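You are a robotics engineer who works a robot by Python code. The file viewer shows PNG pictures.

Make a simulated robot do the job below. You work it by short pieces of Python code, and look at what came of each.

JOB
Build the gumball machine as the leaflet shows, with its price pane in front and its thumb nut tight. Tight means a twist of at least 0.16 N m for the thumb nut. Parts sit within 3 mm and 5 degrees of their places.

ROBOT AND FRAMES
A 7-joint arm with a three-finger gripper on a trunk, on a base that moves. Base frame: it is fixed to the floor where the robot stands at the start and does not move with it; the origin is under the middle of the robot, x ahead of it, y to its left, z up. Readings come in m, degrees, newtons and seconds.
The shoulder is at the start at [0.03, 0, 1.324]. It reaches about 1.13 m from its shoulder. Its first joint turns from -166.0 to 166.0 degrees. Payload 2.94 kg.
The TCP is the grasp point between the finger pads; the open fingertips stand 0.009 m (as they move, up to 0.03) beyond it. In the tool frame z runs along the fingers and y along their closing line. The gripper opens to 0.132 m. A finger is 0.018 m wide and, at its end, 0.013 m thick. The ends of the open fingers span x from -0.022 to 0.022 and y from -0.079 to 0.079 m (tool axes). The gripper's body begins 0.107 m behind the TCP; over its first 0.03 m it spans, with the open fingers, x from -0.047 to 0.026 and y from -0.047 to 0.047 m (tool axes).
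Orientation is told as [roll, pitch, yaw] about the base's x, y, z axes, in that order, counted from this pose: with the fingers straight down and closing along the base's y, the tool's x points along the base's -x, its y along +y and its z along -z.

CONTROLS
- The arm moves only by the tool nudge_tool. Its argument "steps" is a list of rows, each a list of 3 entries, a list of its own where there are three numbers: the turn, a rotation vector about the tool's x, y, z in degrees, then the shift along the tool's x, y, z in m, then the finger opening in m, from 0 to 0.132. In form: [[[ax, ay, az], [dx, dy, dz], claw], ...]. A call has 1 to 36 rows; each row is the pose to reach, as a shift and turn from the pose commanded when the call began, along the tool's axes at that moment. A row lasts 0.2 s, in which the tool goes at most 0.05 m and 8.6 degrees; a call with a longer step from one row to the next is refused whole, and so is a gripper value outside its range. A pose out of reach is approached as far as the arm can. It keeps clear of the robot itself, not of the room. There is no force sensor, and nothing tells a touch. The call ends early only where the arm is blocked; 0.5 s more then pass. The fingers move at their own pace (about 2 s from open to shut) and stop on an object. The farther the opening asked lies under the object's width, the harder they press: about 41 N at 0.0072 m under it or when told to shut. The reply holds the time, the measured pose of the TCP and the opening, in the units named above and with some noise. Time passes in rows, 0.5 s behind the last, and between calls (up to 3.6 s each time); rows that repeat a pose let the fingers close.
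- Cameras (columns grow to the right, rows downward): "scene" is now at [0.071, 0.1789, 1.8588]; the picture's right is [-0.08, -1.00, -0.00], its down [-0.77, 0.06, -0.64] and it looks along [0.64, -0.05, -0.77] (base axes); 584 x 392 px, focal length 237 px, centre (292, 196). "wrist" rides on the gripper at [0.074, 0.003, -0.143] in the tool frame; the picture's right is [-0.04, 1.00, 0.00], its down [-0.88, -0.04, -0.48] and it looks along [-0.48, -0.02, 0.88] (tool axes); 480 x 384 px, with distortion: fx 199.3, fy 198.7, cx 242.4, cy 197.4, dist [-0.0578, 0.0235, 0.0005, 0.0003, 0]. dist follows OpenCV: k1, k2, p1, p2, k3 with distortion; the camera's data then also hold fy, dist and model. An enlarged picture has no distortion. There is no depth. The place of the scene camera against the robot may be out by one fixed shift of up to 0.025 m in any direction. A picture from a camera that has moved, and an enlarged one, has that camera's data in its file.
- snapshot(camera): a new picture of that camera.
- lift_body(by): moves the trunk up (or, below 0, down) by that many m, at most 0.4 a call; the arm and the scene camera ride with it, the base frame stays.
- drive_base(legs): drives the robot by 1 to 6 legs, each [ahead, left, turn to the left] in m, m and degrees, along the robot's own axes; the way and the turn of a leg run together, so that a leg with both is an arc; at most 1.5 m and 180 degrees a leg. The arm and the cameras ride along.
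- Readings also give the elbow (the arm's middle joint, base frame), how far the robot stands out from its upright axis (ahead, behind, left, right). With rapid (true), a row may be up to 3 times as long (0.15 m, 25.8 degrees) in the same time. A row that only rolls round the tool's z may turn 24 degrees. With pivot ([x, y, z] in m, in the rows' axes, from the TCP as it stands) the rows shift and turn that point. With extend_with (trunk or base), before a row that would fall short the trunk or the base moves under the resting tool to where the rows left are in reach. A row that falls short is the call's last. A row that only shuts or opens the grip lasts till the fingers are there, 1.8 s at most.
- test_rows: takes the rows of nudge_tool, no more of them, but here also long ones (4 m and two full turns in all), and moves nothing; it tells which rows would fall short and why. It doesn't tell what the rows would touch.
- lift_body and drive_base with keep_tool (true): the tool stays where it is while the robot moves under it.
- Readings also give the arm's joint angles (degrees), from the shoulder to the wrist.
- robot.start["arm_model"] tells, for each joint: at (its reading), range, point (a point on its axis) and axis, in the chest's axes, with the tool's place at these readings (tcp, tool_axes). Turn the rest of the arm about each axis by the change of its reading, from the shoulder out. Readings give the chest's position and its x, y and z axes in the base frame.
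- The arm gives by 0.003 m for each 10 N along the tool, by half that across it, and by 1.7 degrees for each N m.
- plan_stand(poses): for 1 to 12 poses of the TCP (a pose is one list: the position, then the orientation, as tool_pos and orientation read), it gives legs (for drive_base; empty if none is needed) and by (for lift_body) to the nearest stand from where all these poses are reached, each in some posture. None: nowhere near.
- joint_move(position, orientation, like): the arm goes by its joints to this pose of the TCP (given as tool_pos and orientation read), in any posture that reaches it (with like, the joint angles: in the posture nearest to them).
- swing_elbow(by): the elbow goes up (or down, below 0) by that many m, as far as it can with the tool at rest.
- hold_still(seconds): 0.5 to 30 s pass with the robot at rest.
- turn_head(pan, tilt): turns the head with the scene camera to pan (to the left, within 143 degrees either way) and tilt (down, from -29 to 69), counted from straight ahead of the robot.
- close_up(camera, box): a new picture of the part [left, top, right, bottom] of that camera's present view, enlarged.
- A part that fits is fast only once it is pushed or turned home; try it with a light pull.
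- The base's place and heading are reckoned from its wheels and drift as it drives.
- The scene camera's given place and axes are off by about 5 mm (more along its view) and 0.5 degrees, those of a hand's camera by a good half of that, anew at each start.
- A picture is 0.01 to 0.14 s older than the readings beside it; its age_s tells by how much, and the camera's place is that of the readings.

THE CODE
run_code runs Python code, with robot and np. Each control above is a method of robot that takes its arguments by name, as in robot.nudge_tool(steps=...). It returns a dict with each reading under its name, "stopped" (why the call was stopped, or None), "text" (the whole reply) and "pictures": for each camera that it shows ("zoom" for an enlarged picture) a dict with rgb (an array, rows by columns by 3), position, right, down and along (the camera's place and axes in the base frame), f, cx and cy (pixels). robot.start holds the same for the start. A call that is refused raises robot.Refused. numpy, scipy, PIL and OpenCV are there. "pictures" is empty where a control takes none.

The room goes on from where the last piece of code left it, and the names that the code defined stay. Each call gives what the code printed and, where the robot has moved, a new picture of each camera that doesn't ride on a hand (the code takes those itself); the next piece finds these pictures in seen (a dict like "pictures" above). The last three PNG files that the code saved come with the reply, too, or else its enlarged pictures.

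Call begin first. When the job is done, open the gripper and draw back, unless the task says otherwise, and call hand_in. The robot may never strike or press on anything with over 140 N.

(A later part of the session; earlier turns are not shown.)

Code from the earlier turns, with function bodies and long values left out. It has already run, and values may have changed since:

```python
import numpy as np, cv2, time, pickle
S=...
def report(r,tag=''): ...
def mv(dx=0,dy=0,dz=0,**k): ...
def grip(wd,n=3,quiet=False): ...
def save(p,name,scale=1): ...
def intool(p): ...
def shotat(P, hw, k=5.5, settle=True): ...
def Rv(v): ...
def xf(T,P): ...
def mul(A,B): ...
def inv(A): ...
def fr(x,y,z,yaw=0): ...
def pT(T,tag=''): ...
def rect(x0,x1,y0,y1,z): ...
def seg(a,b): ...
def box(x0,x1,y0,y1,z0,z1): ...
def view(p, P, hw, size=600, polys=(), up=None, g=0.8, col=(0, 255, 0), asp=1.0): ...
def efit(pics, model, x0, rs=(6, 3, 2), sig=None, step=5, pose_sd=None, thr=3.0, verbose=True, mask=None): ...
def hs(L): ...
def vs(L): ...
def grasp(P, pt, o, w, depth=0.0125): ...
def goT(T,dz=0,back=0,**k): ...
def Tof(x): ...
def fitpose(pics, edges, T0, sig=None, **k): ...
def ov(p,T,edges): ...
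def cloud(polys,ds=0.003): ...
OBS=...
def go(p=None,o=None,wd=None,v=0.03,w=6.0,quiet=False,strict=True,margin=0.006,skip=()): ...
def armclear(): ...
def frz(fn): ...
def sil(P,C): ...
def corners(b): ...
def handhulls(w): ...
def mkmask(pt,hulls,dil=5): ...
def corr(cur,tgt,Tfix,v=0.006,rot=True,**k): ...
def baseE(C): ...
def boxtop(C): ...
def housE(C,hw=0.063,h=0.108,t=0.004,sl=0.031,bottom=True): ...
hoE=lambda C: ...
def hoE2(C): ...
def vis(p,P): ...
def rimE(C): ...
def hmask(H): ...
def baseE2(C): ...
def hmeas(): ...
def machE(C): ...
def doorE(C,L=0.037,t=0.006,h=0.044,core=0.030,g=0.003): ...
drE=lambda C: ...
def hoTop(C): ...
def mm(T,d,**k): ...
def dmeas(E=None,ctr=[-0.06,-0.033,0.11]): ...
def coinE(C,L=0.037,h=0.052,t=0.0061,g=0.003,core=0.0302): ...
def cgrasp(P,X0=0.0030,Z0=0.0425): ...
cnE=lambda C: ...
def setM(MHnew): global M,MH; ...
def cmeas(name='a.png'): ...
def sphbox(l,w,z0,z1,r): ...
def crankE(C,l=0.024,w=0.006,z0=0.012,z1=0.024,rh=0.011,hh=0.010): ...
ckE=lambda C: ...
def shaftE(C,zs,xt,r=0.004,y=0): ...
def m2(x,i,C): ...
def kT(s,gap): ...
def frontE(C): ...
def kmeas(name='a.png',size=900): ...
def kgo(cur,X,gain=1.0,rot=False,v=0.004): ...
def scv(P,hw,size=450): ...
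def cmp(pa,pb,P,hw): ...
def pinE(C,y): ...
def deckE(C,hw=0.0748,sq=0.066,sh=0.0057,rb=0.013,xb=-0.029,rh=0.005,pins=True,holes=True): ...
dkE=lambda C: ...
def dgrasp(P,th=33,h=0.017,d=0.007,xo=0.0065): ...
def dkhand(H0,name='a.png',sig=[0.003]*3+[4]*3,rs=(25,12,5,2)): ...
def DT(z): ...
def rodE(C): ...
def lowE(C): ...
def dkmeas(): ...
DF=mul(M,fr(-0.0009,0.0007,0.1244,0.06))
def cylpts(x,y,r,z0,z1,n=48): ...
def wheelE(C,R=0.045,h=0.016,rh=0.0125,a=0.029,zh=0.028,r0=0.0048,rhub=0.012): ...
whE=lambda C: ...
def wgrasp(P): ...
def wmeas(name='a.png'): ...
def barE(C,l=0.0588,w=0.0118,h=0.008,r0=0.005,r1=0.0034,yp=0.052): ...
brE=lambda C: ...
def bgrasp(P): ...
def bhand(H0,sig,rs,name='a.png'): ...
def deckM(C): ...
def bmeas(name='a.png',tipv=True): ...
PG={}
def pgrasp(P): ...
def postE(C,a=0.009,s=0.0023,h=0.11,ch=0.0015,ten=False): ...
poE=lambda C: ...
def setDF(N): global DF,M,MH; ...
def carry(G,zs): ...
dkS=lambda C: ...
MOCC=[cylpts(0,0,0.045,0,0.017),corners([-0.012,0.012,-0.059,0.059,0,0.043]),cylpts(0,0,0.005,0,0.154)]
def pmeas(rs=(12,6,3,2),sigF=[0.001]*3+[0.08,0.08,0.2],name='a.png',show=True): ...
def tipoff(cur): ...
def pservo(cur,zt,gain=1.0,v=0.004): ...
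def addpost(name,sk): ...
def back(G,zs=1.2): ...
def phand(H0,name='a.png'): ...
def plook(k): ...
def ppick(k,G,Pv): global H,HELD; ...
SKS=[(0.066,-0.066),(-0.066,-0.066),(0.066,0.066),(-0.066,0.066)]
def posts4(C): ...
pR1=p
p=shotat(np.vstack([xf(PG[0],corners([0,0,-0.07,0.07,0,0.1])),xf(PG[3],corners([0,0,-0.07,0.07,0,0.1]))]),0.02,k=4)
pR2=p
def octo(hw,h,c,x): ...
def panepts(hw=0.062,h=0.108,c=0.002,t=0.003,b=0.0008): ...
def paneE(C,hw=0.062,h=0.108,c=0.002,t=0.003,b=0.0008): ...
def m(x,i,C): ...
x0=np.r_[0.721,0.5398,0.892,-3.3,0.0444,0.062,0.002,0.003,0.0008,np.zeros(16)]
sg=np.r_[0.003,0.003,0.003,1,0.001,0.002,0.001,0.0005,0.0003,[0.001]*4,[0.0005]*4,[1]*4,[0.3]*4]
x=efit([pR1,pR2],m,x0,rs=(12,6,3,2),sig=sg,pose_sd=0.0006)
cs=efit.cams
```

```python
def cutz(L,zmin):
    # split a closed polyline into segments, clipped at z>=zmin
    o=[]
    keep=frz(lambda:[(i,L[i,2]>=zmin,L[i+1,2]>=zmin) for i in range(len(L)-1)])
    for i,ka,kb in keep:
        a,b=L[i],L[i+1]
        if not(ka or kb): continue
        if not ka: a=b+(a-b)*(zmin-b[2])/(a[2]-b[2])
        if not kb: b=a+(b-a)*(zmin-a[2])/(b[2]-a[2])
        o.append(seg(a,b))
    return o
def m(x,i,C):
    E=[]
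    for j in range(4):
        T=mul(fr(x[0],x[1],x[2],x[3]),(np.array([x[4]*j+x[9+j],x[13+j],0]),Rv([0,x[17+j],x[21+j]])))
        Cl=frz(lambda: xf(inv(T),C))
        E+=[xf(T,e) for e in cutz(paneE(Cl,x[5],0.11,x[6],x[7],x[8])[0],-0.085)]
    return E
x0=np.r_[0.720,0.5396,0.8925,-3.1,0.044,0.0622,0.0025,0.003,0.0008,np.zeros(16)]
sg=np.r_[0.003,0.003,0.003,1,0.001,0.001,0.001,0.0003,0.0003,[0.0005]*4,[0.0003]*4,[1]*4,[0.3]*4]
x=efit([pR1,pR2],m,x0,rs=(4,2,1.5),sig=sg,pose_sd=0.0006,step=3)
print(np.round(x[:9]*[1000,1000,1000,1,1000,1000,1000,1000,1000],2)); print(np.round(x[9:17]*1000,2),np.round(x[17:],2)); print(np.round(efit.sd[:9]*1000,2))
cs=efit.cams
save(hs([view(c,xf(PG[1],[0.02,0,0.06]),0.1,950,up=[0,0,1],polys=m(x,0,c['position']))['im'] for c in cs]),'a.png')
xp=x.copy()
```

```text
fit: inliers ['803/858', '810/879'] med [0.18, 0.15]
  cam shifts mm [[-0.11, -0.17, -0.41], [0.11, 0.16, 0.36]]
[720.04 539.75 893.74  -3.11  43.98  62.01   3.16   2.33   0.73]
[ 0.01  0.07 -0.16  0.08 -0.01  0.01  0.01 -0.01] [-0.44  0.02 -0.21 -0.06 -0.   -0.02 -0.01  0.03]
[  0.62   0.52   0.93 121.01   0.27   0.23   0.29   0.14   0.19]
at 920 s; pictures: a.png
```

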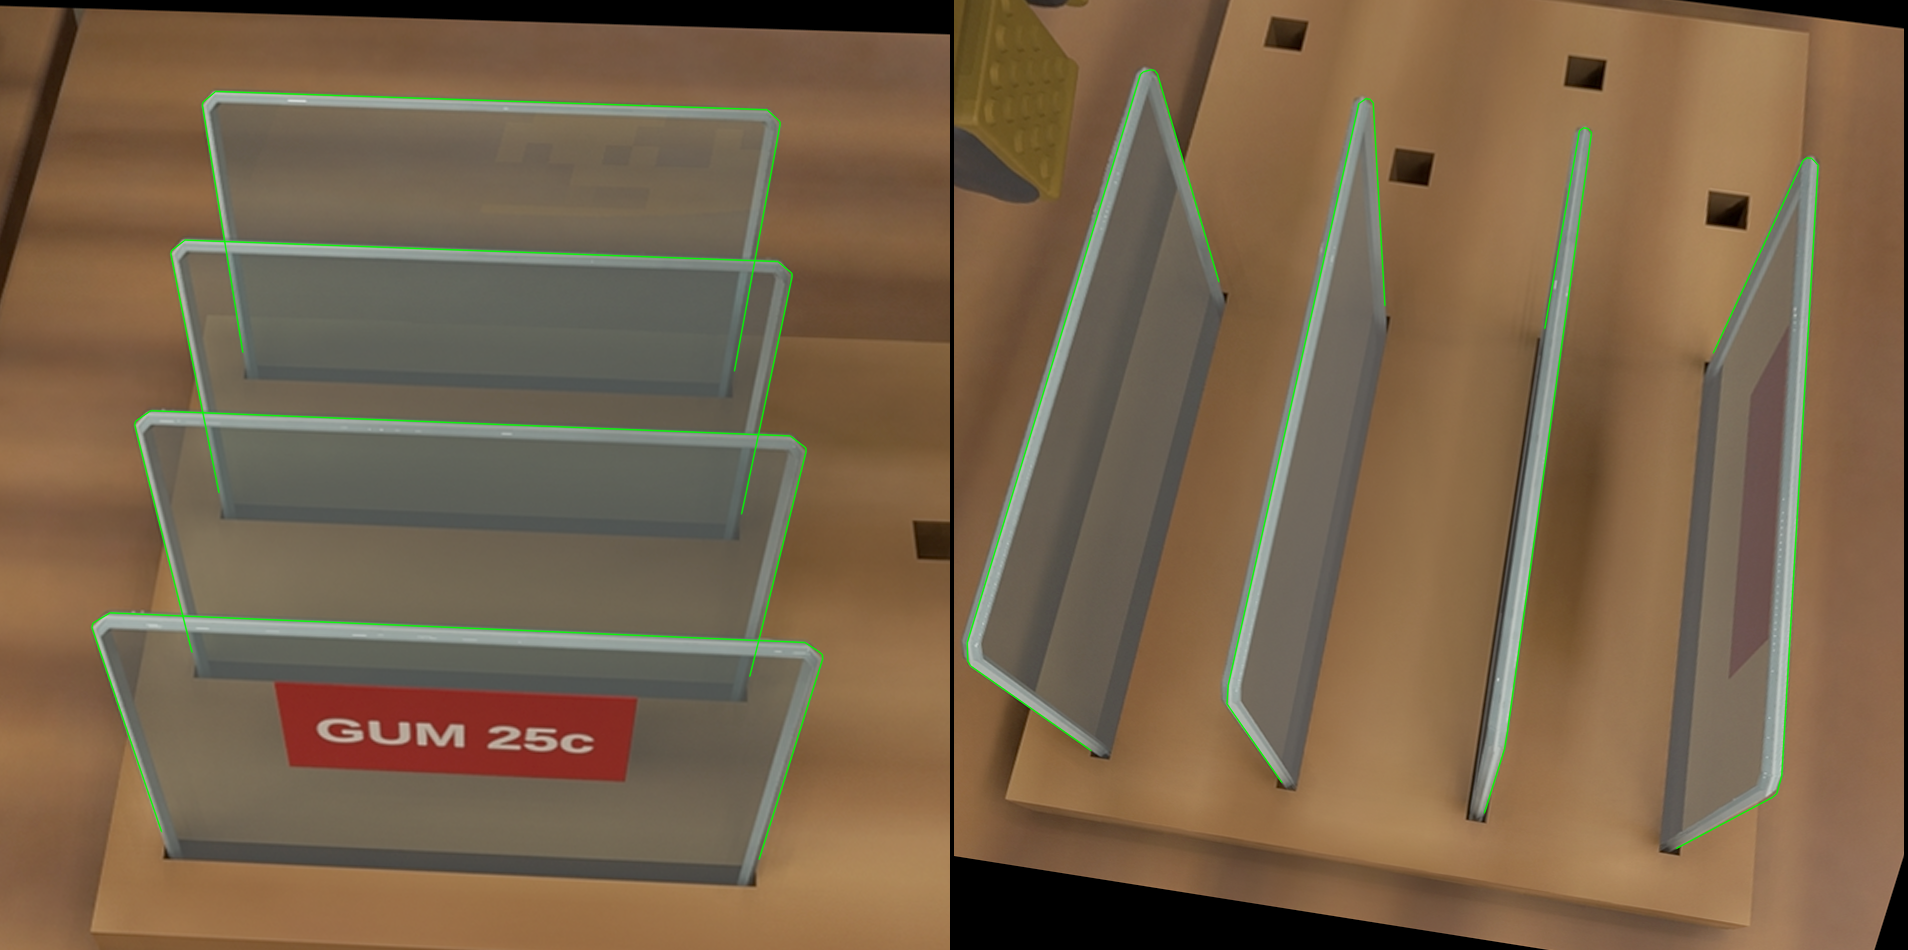

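```python
PN={j:fr(*(xf(fr(0.7200,0.5398,0.8935,-3.1),[0.044*j,0,0])),-3.1) for j in range(4)}
for j in range(4): OBS['g%d'%j]=(xf(PN[j],cloud(box(-0.0015,0.0015,-0.062,0.062,-0.1,0))),0.0)
PHW,PH,PC=0.062,0.109,0.003
pnE=lambda C: paneE(C,PHW,PH,PC,0.003,0.0008)
pnR=lambda C: cutz(paneE(C,PHW,PH,PC,0.003,0.0008)[0],-0.085)
def ngrasp(P): return grasp(P,[0,0,-0.014],[0,-20,-90],0.003)
def blue(p):
    im=p['rgb'].astype(np.float32); v=(im[...,1]+im[...,2])/2-im[...,0]; v=v/(im.mean(2)+20)
    g=np.clip(140+v*330,0,255).astype(np.uint8); g[im.sum(2)==0]=0
    return dict(p,rgb=np.dstack([g,g,g]))
j=0
G=ngrasp(PN[j]); grip(0.026,5)
goT(G,dz=0.045); armclear()
p=shotat(xf(PN[j],corners([0,0,-0.062,0.062,-0.1,0])),0.02,k=5.75)
P1=fitpose([blue(p)],pnR,PN[j],sig=[0.002,0.0015,0.001,0.15,1,0.5],rs=(10,5,3),step=3)
pT(P1); Pv=vis(p,P1); pT(Pv)
save(hs([view(q,xf(P1,[0,0.02,-0.02]),0.03,400,asp=2.6,polys=pl_)['im'] for q,pl_ in((p,()),(p,ov(p,P1,pnR)),(blue(p),ov(p,P1,pnR)))]),'a.png')
```

```text
pos [0.7694, 0.5311, 0.9807] ori [0.0, -15.2, -90.2] w 0.0257 err [-0.6  1.1  0.7] [-0.2  0.  -0.2] 
 pos [0.7197, 0.5477, 0.9384] ori [0.0, -20.0, -92.9] w 0.0257 err [-0.6  3.1  0.6] [-0.  -0.   0.2] 
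  arm clear {} joints [-39.4, 50.5, 26.6, 45.3, -15.3, 71.7, 139.7] chest z 1.2312
  fit: inliers ['315/350'] med [0.25]
  delta mm [0.08 0.15 0.49] deg [ 0.   -0.09  0.05] sd [0.03 0.82 0.72 0.15 0.06 0.03]
 [720.09 539.95 893.99] [ 0.   -0.09 -3.05]
 [720.73 536.83 892.78] [-0.02 -0.08 -3.14]
at 925 s; pictures: scene, a.png
```

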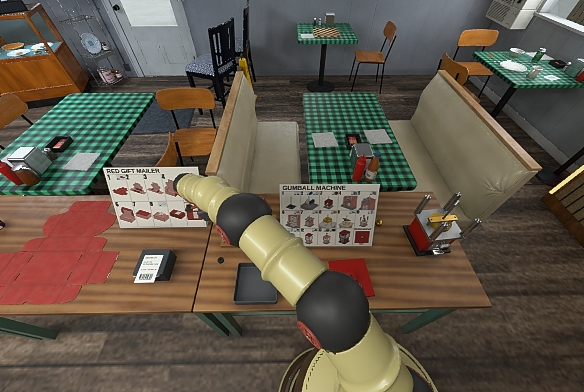

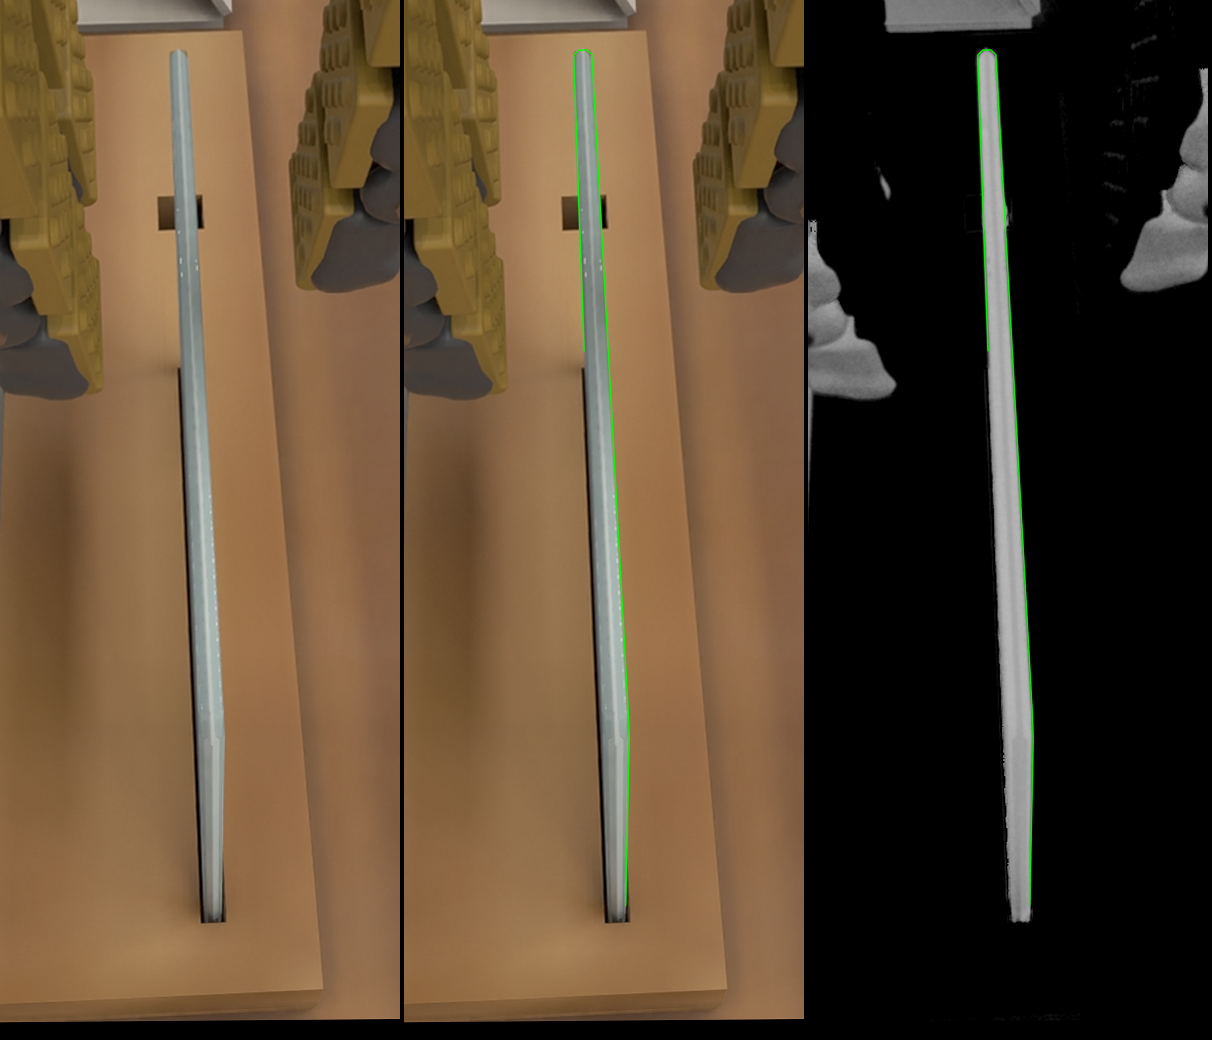

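```python
def ndown(j,Pv,P1):
    G=ngrasp((Pv[0],P1[1] if False else Pv[1])); OBS.pop('g%d'%j,None)
    goT(G,v=0.008,margin=0.003)
    for it in range(3):
        p=shotat(xf(P1,corners([0,0,-0.062,0.062,-0.1,0])),0.015,k=5.75); pt=intool(p)
        H0=mul(inv(p['T']),P1)
        H1=fitpose([blue(pt)],pnR,H0,sig=[0.001,0.0007,0.0007,0.15,0.5,0.4],rs=(10,5,3),step=3,mask=mkmask(pt,handhulls(S.r['width']),2))
        c=xf(H1,[0,0,-0.014]); print('grip centre in tool mm',np.round(c*1000,2),'normal',np.round(np.degrees(H1[1][:,0]),2))
        if abs(c[1])<0.0006 or it==2: break
        go(S.p+S.R[:,1]*c[1]*0.8,v=0.002,margin=-1,quiet=True)
    return p,pt,H1
p,pt,H1=ndown(0,Pv,P1)
save(hs([view(q,xf(H1,[0,0.035,-0.02]),0.025,400,asp=2.6,polys=pl_)['im'] for q,pl_ in((pt,()),(pt,ov(pt,H1,pnR)))]),'a.png')
```

```text
pos [0.7214, 0.5452, 0.8929] ori [0.0, -20.0, -92.9] w 0.0257 err [0.4 3.5 0.8] [0.  0.1 0.2] 
  fit: inliers ['378/415'] med [0.21]
  delta mm [ 0.68 -0.01 -0.09] deg [ 0.03  0.08 -0.01] sd [0.03 0.48 0.38 0.14 0.04 0.03]
grip centre in tool mm [-0.39 -0.86 13.48] normal [-0.11 57.3   0.01]
  fit: inliers ['376/415'] med [0.23]
  delta mm [ 0.65  0.02 -0.07] deg [ 0.03  0.08 -0.01] sd [0.03 0.49 0.39 0.14 0.05 0.03]
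grip centre in tool mm [-0.35 -0.83 13.48] normal [-0.1  57.3   0.01]
  fit: inliers ['380/416'] med [0.25]
  delta mm [ 1.08  0.03 -0.05] deg [ 0.04 -0.01 -0.  ] sd [0.03 0.52 0.4  0.14 0.04 0.02]
grip centre in tool mm [-0.27  0.3  12.71] normal [-0.11 57.3  -0.04]
at 929 s; pictures: scene, a.png
```

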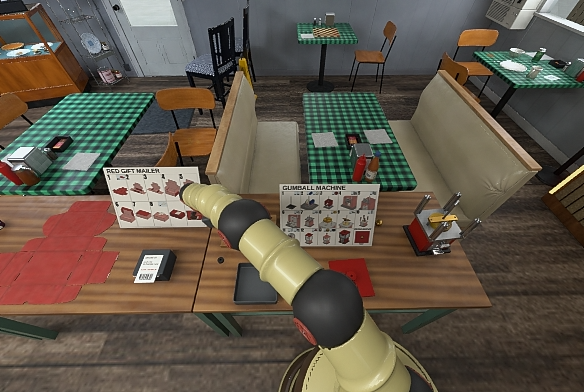

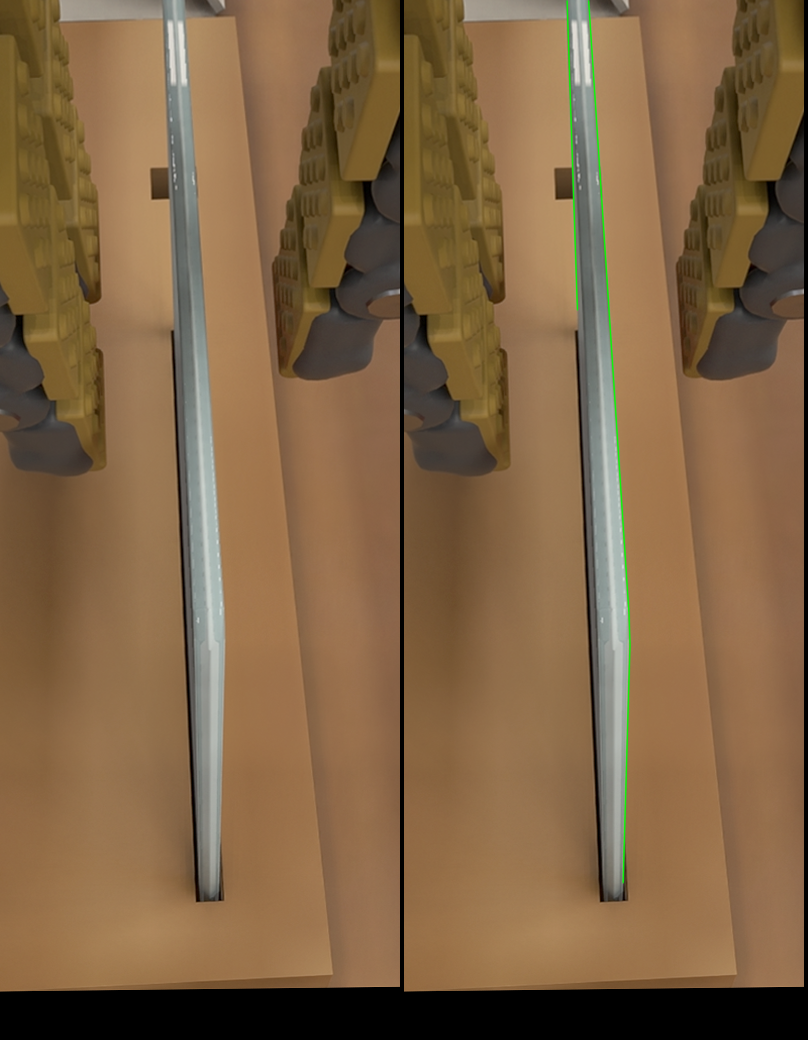

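```python
Hpre=H1
grip(0.010,3); grip(0.0,5)
mv(dz=0.022,v=0.004,margin=0.002); mv(dz=0.04,v=0.015,margin=0.002)
p=shotat(xf(mul((S.p,S.R),Hpre),corners([0,0,-0.062,0.062,-0.11,0])),0.015,k=5.75); pt=intool(p)
def m(x,i,C):
    T=mul(Hpre,Tof(x)); Cl=frz(lambda: xf(inv(T),C)); return [xf(T,e) for e in paneE(Cl,PHW,x[6],PC,0.003,0.0008)]
x=efit([blue(pt)],m,[0,0,0,0,0,0,0.109],sig=[0.001,0.0003,0.0003,0.1,1,1,0.003],rs=(14,7,3),step=3,mask=mkmask(pt,handhulls(0.003),2))
print(np.round(x*[1000,1000,1000,1,1,1,1000],2),np.round(efit.sd*[1000,1000,1000,1,1,1,1000],2))
H=mul(Hpre,Tof(x))
save(hs([view(pt,xf(H,[0,0.02,-0.01]),0.03,400,asp=2.8,polys=pl_)['im'] for pl_ in((),m(x,0,pt['position']))]+[view(pt,xf(H,c),0.008,400,polys=m(x,0,pt['position']))['im'] for c in ([0,0.062,-0.109],[0,-0.062,0])]),'a.png')
```

```text
pos [0.7212, 0.5455, 0.8917] ori [-0.1, -20.0, -92.9] w 0.0091 err [ 1.6  3.8 -0.4] [0.  0.2 0.2] 
 pos [0.7203, 0.5454, 0.8919] ori [0.4, -20.1, -93.0] w 0.003 err [ 0.7  3.7 -0.2] [-0.1 -0.3  0.3] 
 pos [0.7194, 0.5444, 0.9146] ori [0.4, -20.1, -93.0] w 0.003 err [-0.2  2.7  0.5] [-0.1 -0.3  0.3] 
 pos [0.7205, 0.5445, 0.954] ori [0.4, -20.1, -93.0] w 0.003 err [ 0.9  2.8 -0.1] [-0.1 -0.3  0.3] 
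  fit: inliers ['273/650'] med [0.44]
[ -0.26   0.16  -0.06   0.01  -0.14   0.17 108.  ] [0.03 0.26 0.29 0.1  0.03 0.03 1.31]
at 936 s; pictures: scene, a.png
```

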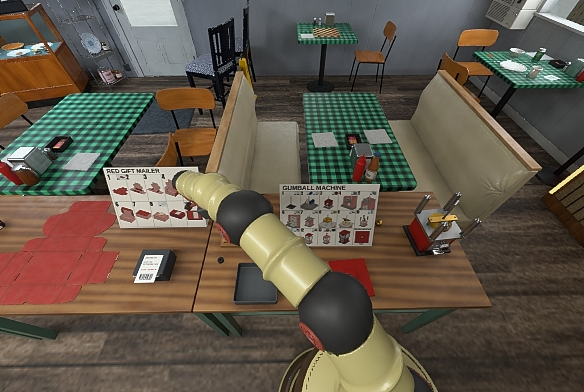

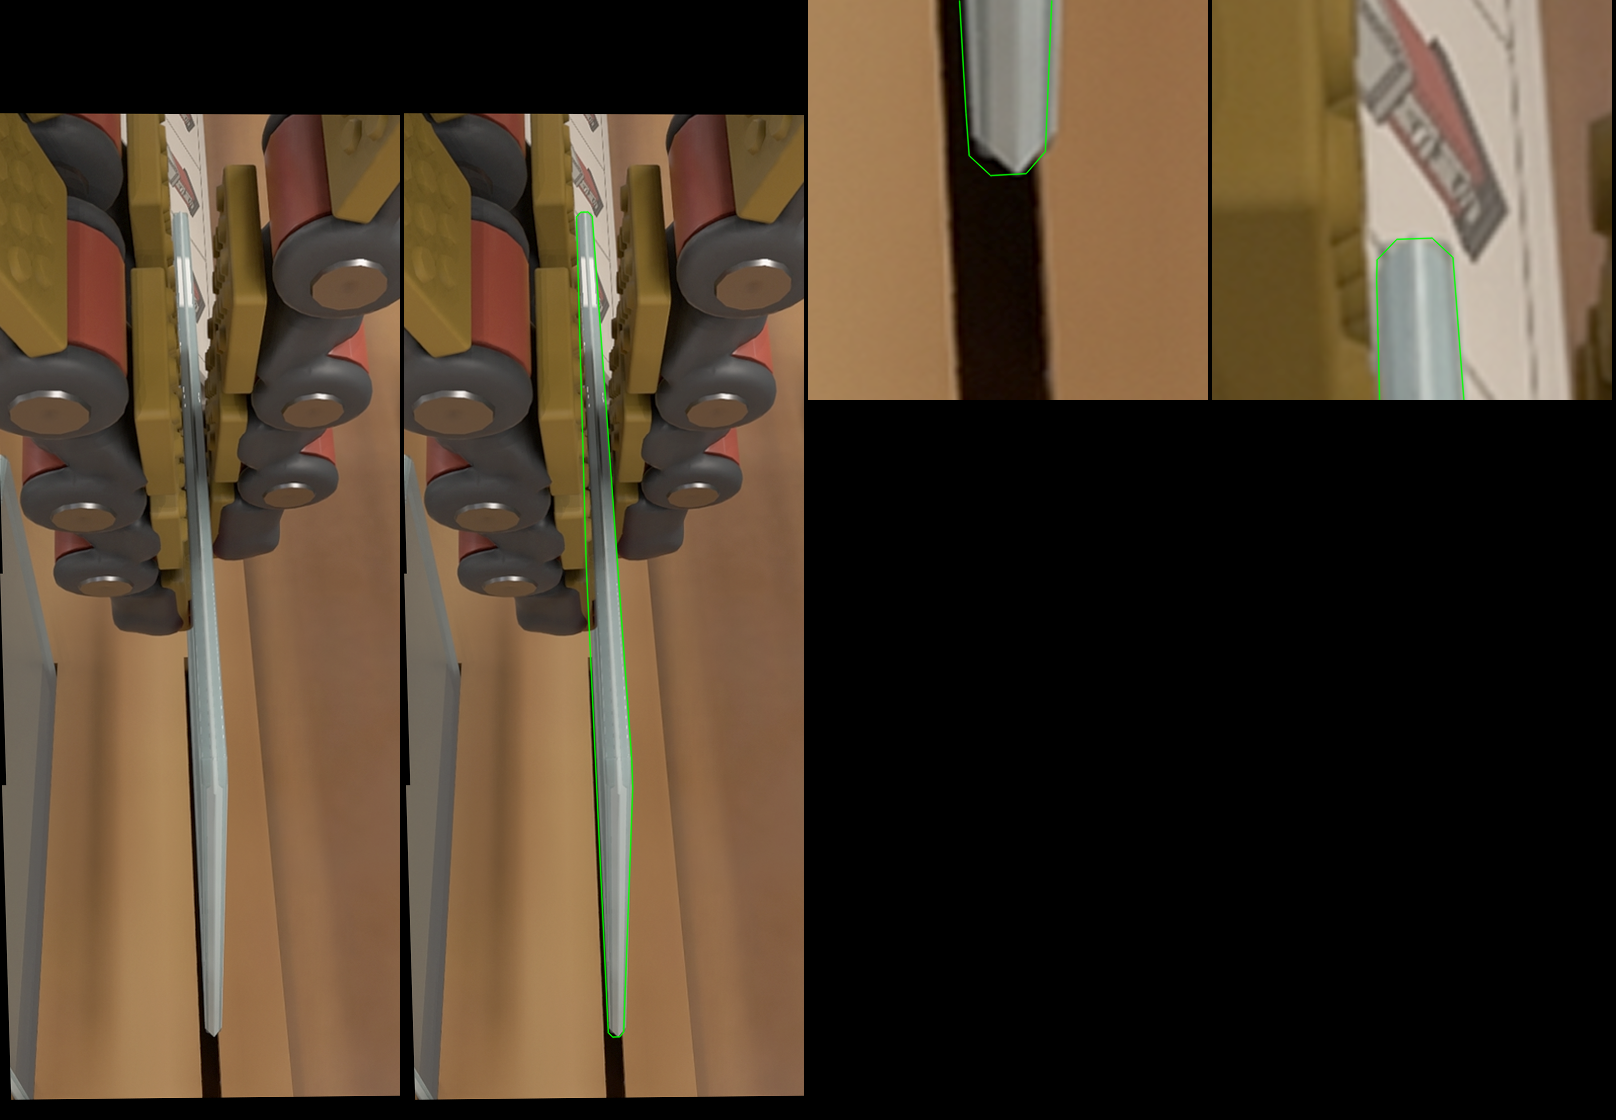

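```python
PH=0.108
pnE=lambda C: paneE(C,PHW,PH,PC,0.003,0.0011)
HELD=(H,[-0.0015,0.0015,-0.062,0.062,-0.108,0])
NT=fr(-0.066,0,PH,0)   # seat of the pane in the deck frame
def nG(dz): return mul(mul(DF,(NT[0]+[0,0,dz],NT[1])),inv(H))
mv(dz=0.12); G=nG(0.14); carry(G,1.25); goT(G); armclear()
def ptop(C,h=0.11):
    E=[]; a=0.0019; c=0.0056
    for x_,y_ in((0,0),(c,c),(c,-c),(-c,c),(-c,-c)): E.append(rect(x_-a,x_+a,y_-a,y_+a,h))
    return E
def allE(C):
    E=[]
    for sk in SKS:
        T=fr(*sk,0); E+=[xf(T,e) for e in poE(xf(inv(T),C))]
    return E+dkS(C)
p=shotat(np.vstack([xf(DF,corners([-0.075,0.075,-0.075,0.075,0,0.11]))]),0.01,k=5.75); pt=intool(p); F0=mul(inv(p['T']),DF)
save(hs([view(pt,xf(F0,[0,0,0.06]),0.14,900,polys=ov(pt,F0,allE)+ov(pt,H,pnE))['im']]+[vs([view(pt,xf(F0,[-0.066,s*0.066,0.11]),0.02,448,polys=[xf(mul(F0,fr(-0.066,s*0.066,0)),e) for e in ptop(None)])['im'] for s in(-1,1)])]),'a.png')
```

```text
pos [0.7199, 0.5467, 1.0757] ori [0.4, -20.1, -93.0] w 0.003 err [0.3 5.  1.6] [-0.1 -0.3  0.3] 
 pos [0.6167, -0.3377, 1.1663] ori [0.0, -20.1, -87.7] w 0.003 err [0.3 1.8 0.1] [-0.1 -0.2 -0.2] 
  arm clear {} joints [39.1, 12.2, 30.1, 76.3, -19.8, 49.4, 60.7] chest z 1.2287
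at 949 s; pictures: scene, a.png
```

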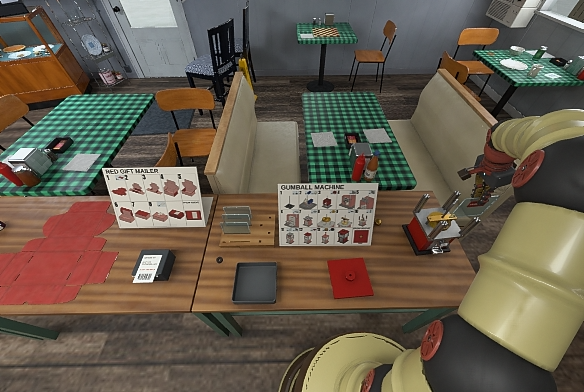

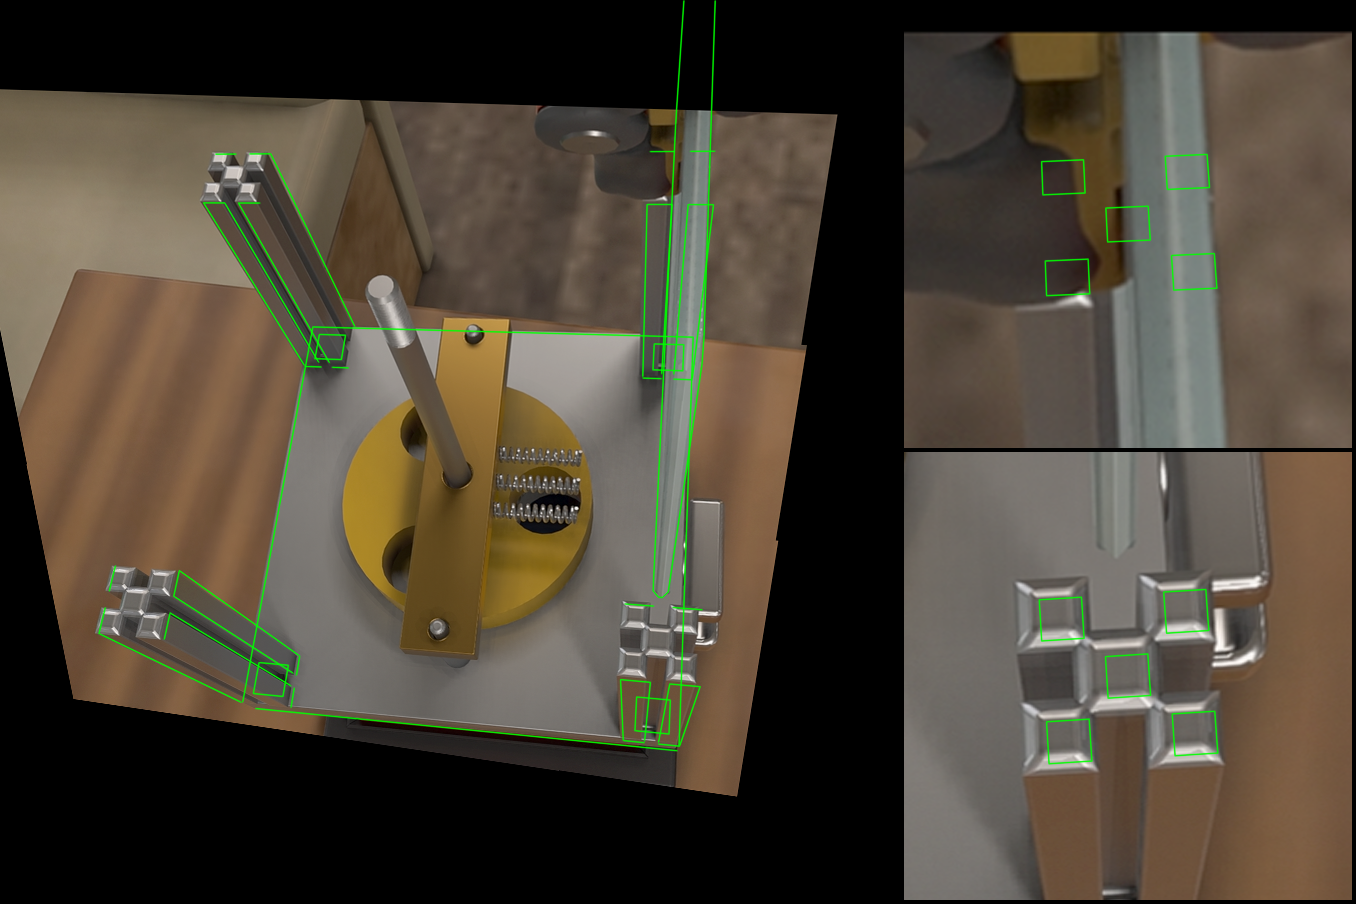

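```python
def green(p):
    im=cv2.GaussianBlur(p['rgb'].astype(np.float32),(0,0),0.8); v=(im[...,1]+im[...,2])/2-im[...,0]; v=v/(im.mean(2)+20)
    g=np.clip(110+v*1200,1,255).astype(np.uint8); g[p['rgb'].sum(2)==0]=0
    return dict(p,rgb=np.dstack([g,g,g]))
def pnS(C):   # only the near upright edge and the top edge, both sides
    o=[]
    for s in(-1,1): o+=[seg([s*0.0015,PHW-0.0011,-0.004],[s*0.0015,PHW-0.0011,-PH+0.003])]
    return o
PLACED=[]
def nmeas(name='a.png',rs=(12,6,3,2),fitH=True):
    Tp=mul((S.p,S.R),H)
    p=shotat(np.vstack([xf(DF,corners([-0.075,0.075,-0.075,0.075,0,0.11])),xf(Tp,[[0,0.062,0]])]),0.008,k=5.75); pt=intool(p); F0=mul(inv(p['T']),DF)
    hl=handhulls(0.003)+[xf(H,corners([-0.002,0.002,-0.062,0.062,-0.108,0]))]+[xf(F0,o) for o in MOCC[:NM0]]
    F=fitpose([pt],allE,F0,sig=[0.001]*3+[0.1,0.1,0.2],rs=rs,mask=mkmask(pt,hl,3))
    cur=mul(inv(mul(F,NT)),H); pT(cur,'pane vs seat')
    cs=xf(cur,[[0,0.062,-PH],[0,-0.062,-PH]])-[[0,0.062,-PH],[0,-0.062,-PH]]; print('   bottom corners near/far mm',np.round(cs*1000,2).tolist())
    Tn=mul(F,NT)
    pl=[xf(Tn,e+[0,s*0.066,-PH]) for s in(-1,1) for e in ptop(None)]
    save(hs([view(pt,xf(F,[0,0,0.06]),0.14,900,polys=ov(pt,F,allE)+ov(pt,H,pnE))['im']]+[vs([view(pt,xf(Tn,[0,0.062,0.002]),0.018,448,polys=q)['im'] for q in ([],pl+ov(pt,H,pnE))])]),name)
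    return p,pt,F,cur,cs
NM0=len(MOCC)-4; print(NM0)
p,pt,F,cur,cs=nmeas()
def nservo(cur,cs,z,gain=1.0,v=0.004,rot=False):
    T=mul(DF,NT); c=cs.mean(0)
    d=np.array([-c[0]*gain,-c[1]*gain,z-c[2]])
    if not rot: return go(S.p+T[1]@d,v=v,margin=-1,quiet=True)
    piv=xf(mul((S.p,S.R),H),[0,0,-PH]); Rw=T[1]@cur[1].T@T[1].T
    return go(piv+Rw@(S.p-piv)+T[1]@d,Rw@S.R,v=v,margin=-1,quiet=True)
nservo(cur,cs,0.118,v=0.006,rot=True); p,pt,F,cur,cs=nmeas()
nservo(cur,cs,0.113,gain=0.8,v=0.003); p,pt,F,cur,cs=nmeas()
```

```text
3
  fit: inliers ['569/1305'] med [0.47]
  delta mm [ 0.8  -0.09  0.56] deg [-0.15  0.04 -0.02] sd [0.06 0.05 0.15 0.04 0.04 0.03]
pane vs seat [ -0.37   1.71 141.05] [ 0.11 -0.33 -0.13]
   bottom corners near/far mm [[0.39, 1.92, 141.18], [0.12, 1.92, 140.93]]
  fit: inliers ['615/1427'] med [0.51]
  delta mm [1.04 0.5  0.88] deg [-0.14  0.05 -0.03] sd [0.05 0.04 0.12 0.03 0.04 0.03]
pane vs seat [ -0.08   0.94 118.14] [-0.24  0.24 -0.15]
   bottom corners near/far mm [[-0.38, 0.49, 117.88], [-0.7, 0.49, 118.41]]
  fit: inliers ['632/1447'] med [0.5]
  delta mm [-0.05 -0.25  0.66] deg [-0.13  0.04 -0.02] sd [0.05 0.04 0.12 0.03 0.04 0.02]
pane vs seat [  0.05  -0.22 113.28] [-0.24  0.24 -0.15]
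   bottom corners near/far mm [[-0.25, -0.66, 113.03], [-0.57, -0.66, 113.54]]
at 953 s; pictures: scene, a.png
```

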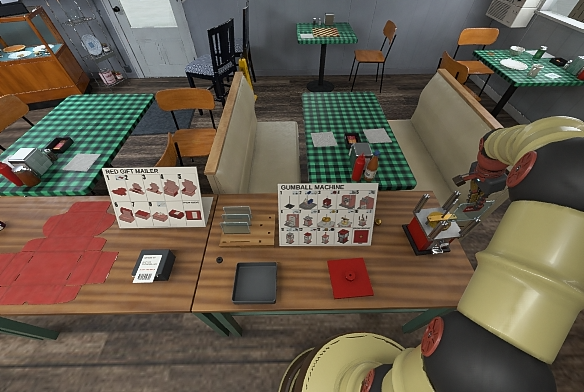

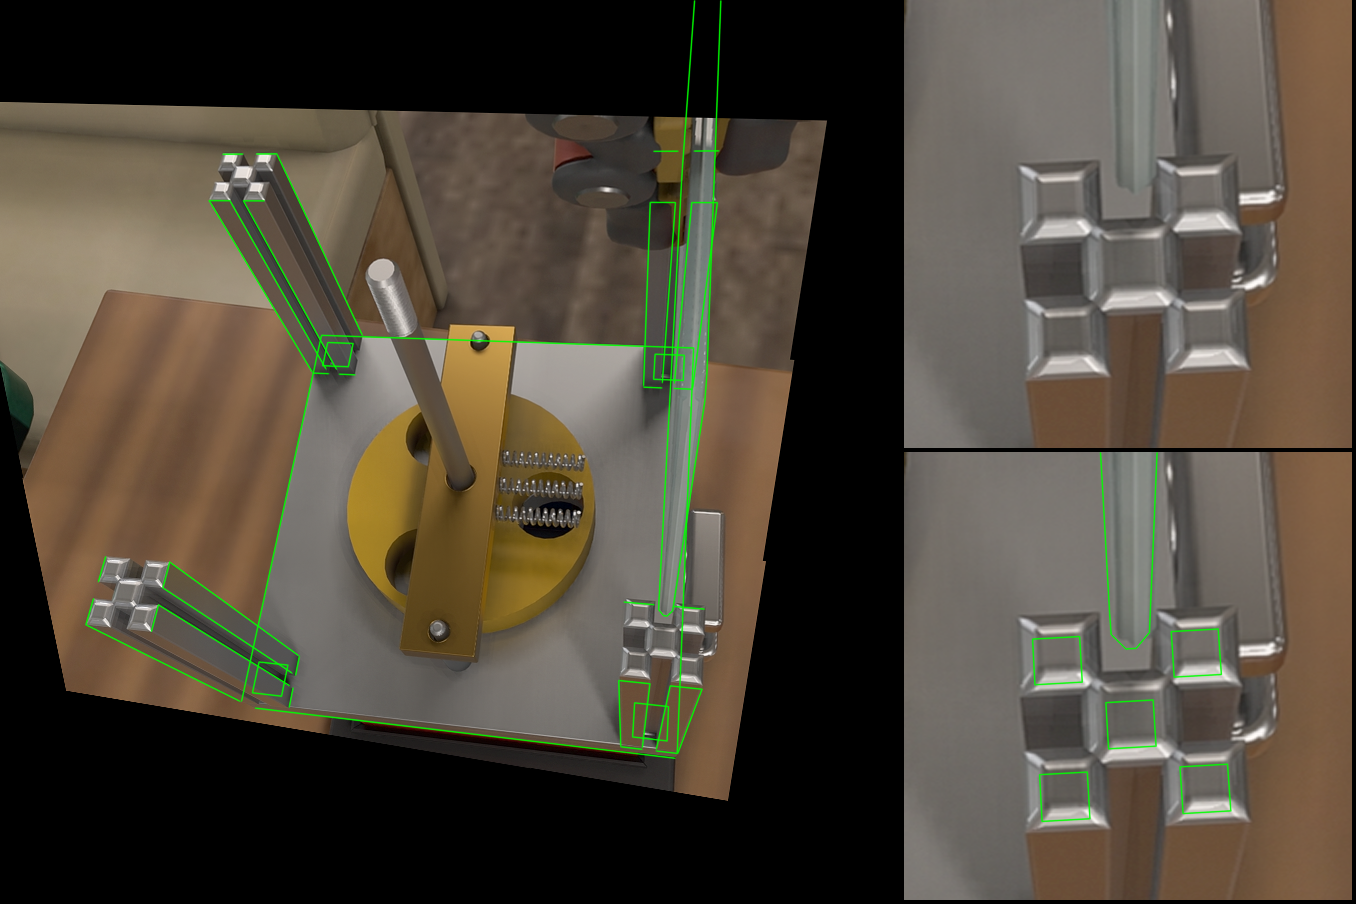

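```python
cs[:,0]-=0.0002
nservo(cur,cs,0.112,gain=0.9,v=0.002); p,pt,F,cur,cs=nmeas()
if np.abs(cs[:,:2]).max()<0.0013:
    cs[:,0]-=0.0002
    nservo(cur,cs,0.103,gain=0.5,v=0.002); p,pt,F,cur,cs=nmeas()
report(S.r)
```

```text
fit: inliers ['633/1454'] med [0.47]
  delta mm [0.52 0.64 0.56] deg [-0.09  0.02 -0.01] sd [0.05 0.04 0.12 0.03 0.04 0.02]
pane vs seat [  0.58   0.44 112.09] [-0.21  0.25 -0.14]
   bottom corners near/far mm [[0.27, 0.04, 111.87], [-0.04, 0.04, 112.32]]
  fit: inliers ['667/1509'] med [0.48]
  delta mm [0.08 0.21 0.11] deg [-0.04  0.04  0.04] sd [0.05 0.04 0.12 0.03 0.04 0.02]
pane vs seat [  0.11   1.57 102.43] [-0.34  0.2  -0.22]
   bottom corners near/far mm [[-0.02, 0.92, 102.06], [-0.5, 0.92, 102.8]]
 pos [0.6171, -0.3371, 1.1286] ori [-0.5, -20.4, -87.5] w 0.003 err [-0.8  3.8  1. ] [-0.3 -0.1 -0.3]
at 956 s; pictures: scene, a.png
```

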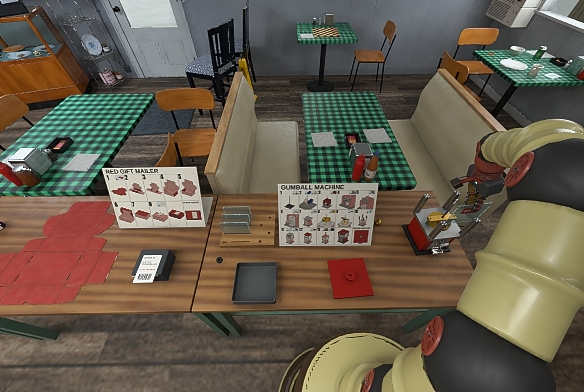

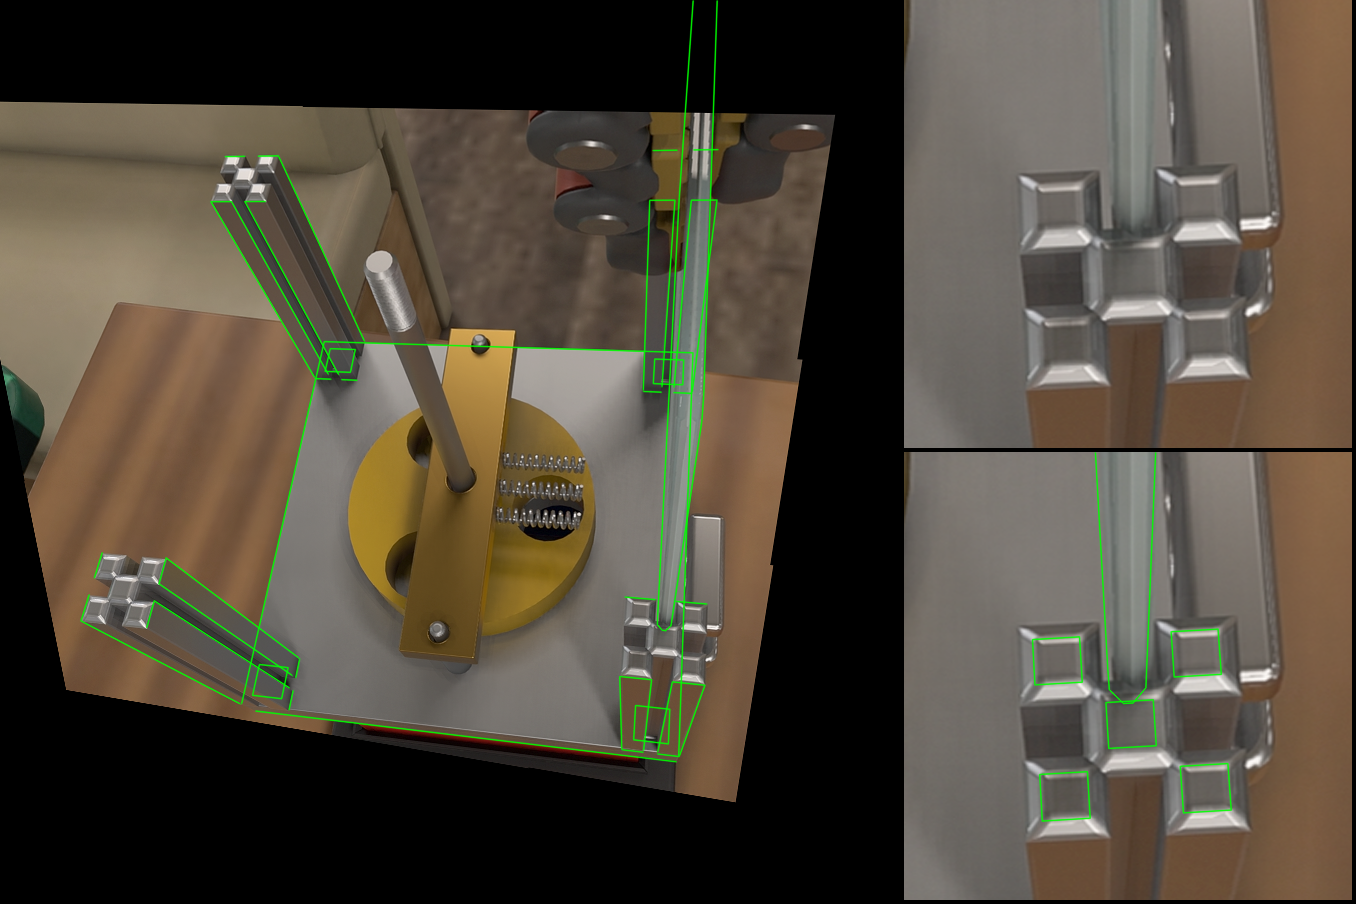

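```python
def nslide(cur,cs,zs,bias=-0.0002):
    for z in zs:
        zc=cs[:,2].mean(); zm=min((0.11-z)/2,0.05)  # centre the middle of the part that will be inside
        c2=cs.copy(); mid=xf(cur,[0,0,-PH+zm]); c2[:,0]=mid[0]+bias; c2[:,1]=mid[1]
        nservo(cur,c2,z,gain=0.7,v=0.005); p,pt,F,cur,cs=nmeas(rs=(8,4,2)); e=(np.array(S.r['tool_pos'])-S.p)*1000; print('   err',np.round(e,1))
        if abs(cs[:,2].mean()-z)>0.002 or np.abs(cs[:,:2]).max()>0.0022: print('halt'); break
    return p,pt,F,cur,cs
p,pt,F,cur,cs=nslide(cur,cs,[0.092,0.075,0.05])
```

```text
fit: inliers ['664/1566'] med [0.53]
  delta mm [ 0.14  0.52 -0.17] deg [-0.06  0.16 -0.07] sd [0.05 0.04 0.11 0.03 0.03 0.02]
pane vs seat [ 1.18  0.57 91.99] [-0.28  0.15 -0.09]
   bottom corners near/far mm [[1.0, 0.05, 91.69], [0.81, 0.06, 92.29]]
   err [0.2 4.3 1.3]
  fit: inliers ['705/1680'] med [0.54]
  delta mm [-0.29 -0.22  0.48] deg [-0.12  0.11 -0.02] sd [0.05 0.04 0.09 0.03 0.03 0.02]
pane vs seat [ 0.84  0.06 74.77] [-0.23  0.24 -0.13]
   bottom corners near/far mm [[0.54, -0.37, 74.53], [0.25, -0.36, 75.02]]
   err [-1.   2.9  1.6]
  fit: inliers ['759/1878'] med [0.45]
  delta mm [1.03 0.49 0.17] deg [ 0.12 -0.01  0.15] sd [0.04 0.03 0.08 0.02 0.03 0.01]
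pane vs seat [ 0.36  0.68 50.8 ] [-0.46  0.23 -0.26]
   bottom corners near/far mm [[0.21, -0.19, 50.31], [-0.34, -0.18, 51.31]]
   err [0.  2.9 1.8]
at 962 s; pictures: scene, a.png
```

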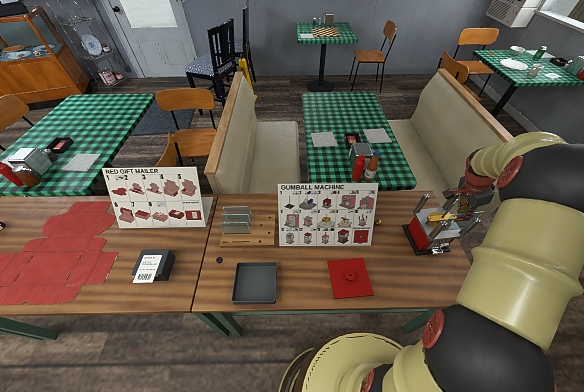

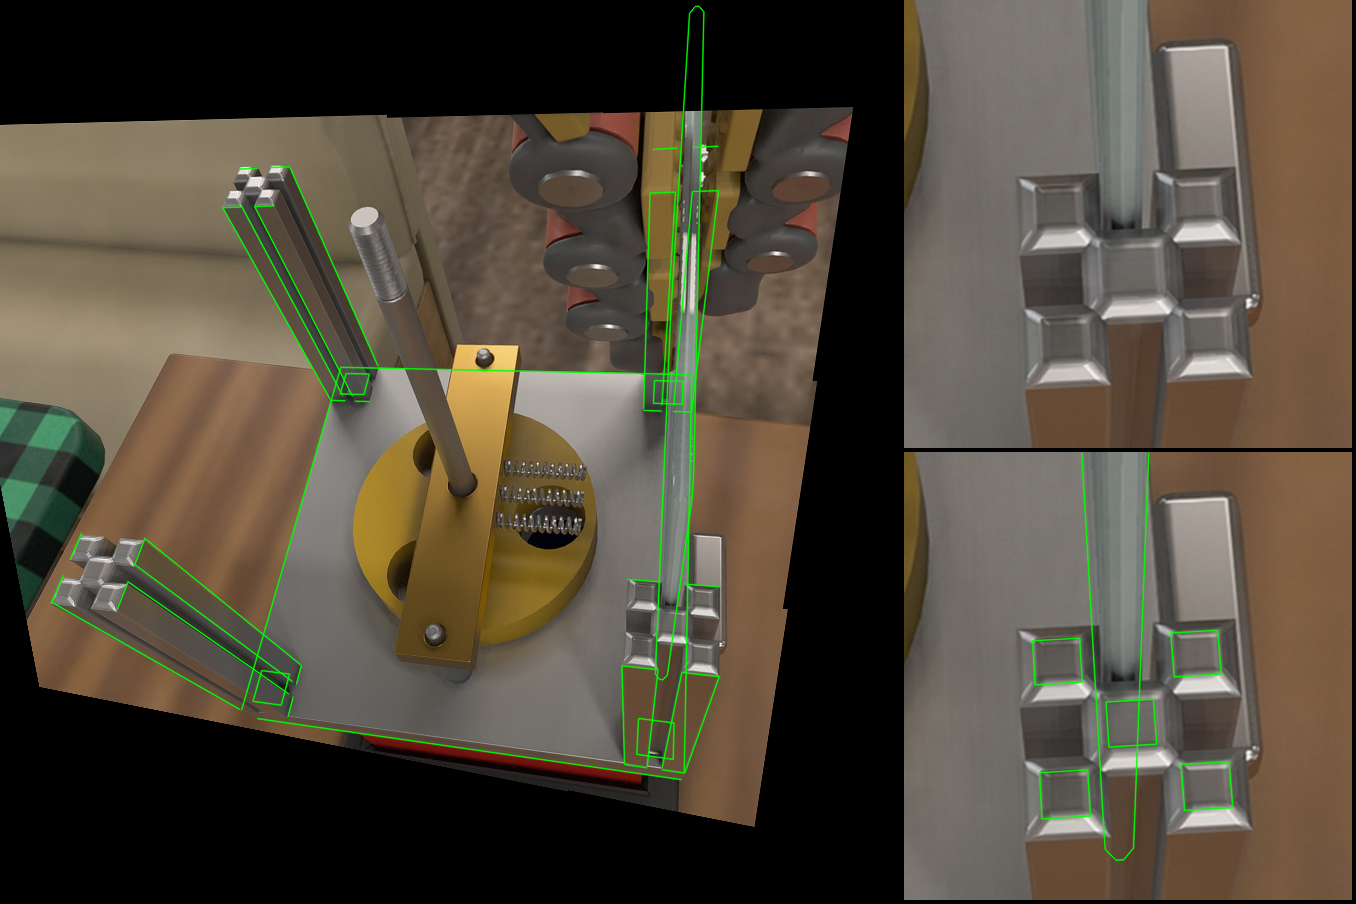

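```python
p,pt,F,cur,cs=nslide(cur,cs,[0.025,0.003],bias=0)
save(scv(xf(DF,[0,0,0.04]),0.16,900),'b.png') if not isinstance(scv(xf(DF,[0,0,0.04]),0.16,900),dict) else save(scv(xf(DF,[0,0,0.04]),0.16,900)['im'],'b.png')
```

```text
fit: inliers ['820/2136'] med [0.39]
  delta mm [ 0.27  0.52 -0.11] deg [0.13 0.02 0.07] sd [0.03 0.03 0.05 0.02 0.02 0.01]
pane vs seat [ 0.05  1.13 23.95] [-0.44  0.17 -0.23]
   bottom corners near/far mm [[-0.03, 0.31, 23.48], [-0.52, 0.31, 24.43]]
   err [-0.5  3.9  0.7]
  fit: inliers ['962/2396'] med [0.45]
  delta mm [-0.06  0.69  0.26] deg [ 0.04  0.23 -0.21] sd [0.04 0.03 0.05 0.02 0.03 0.02]
pane vs seat [ 1.07 -0.04  3.06] [-0.41  0.12  0.07]
   bottom corners near/far mm [[0.77, -0.82, 2.62], [0.93, -0.81, 3.51]]
   err [0.3 3.6 0.6]
at 966 s; pictures: scene, a.png, b.png
```

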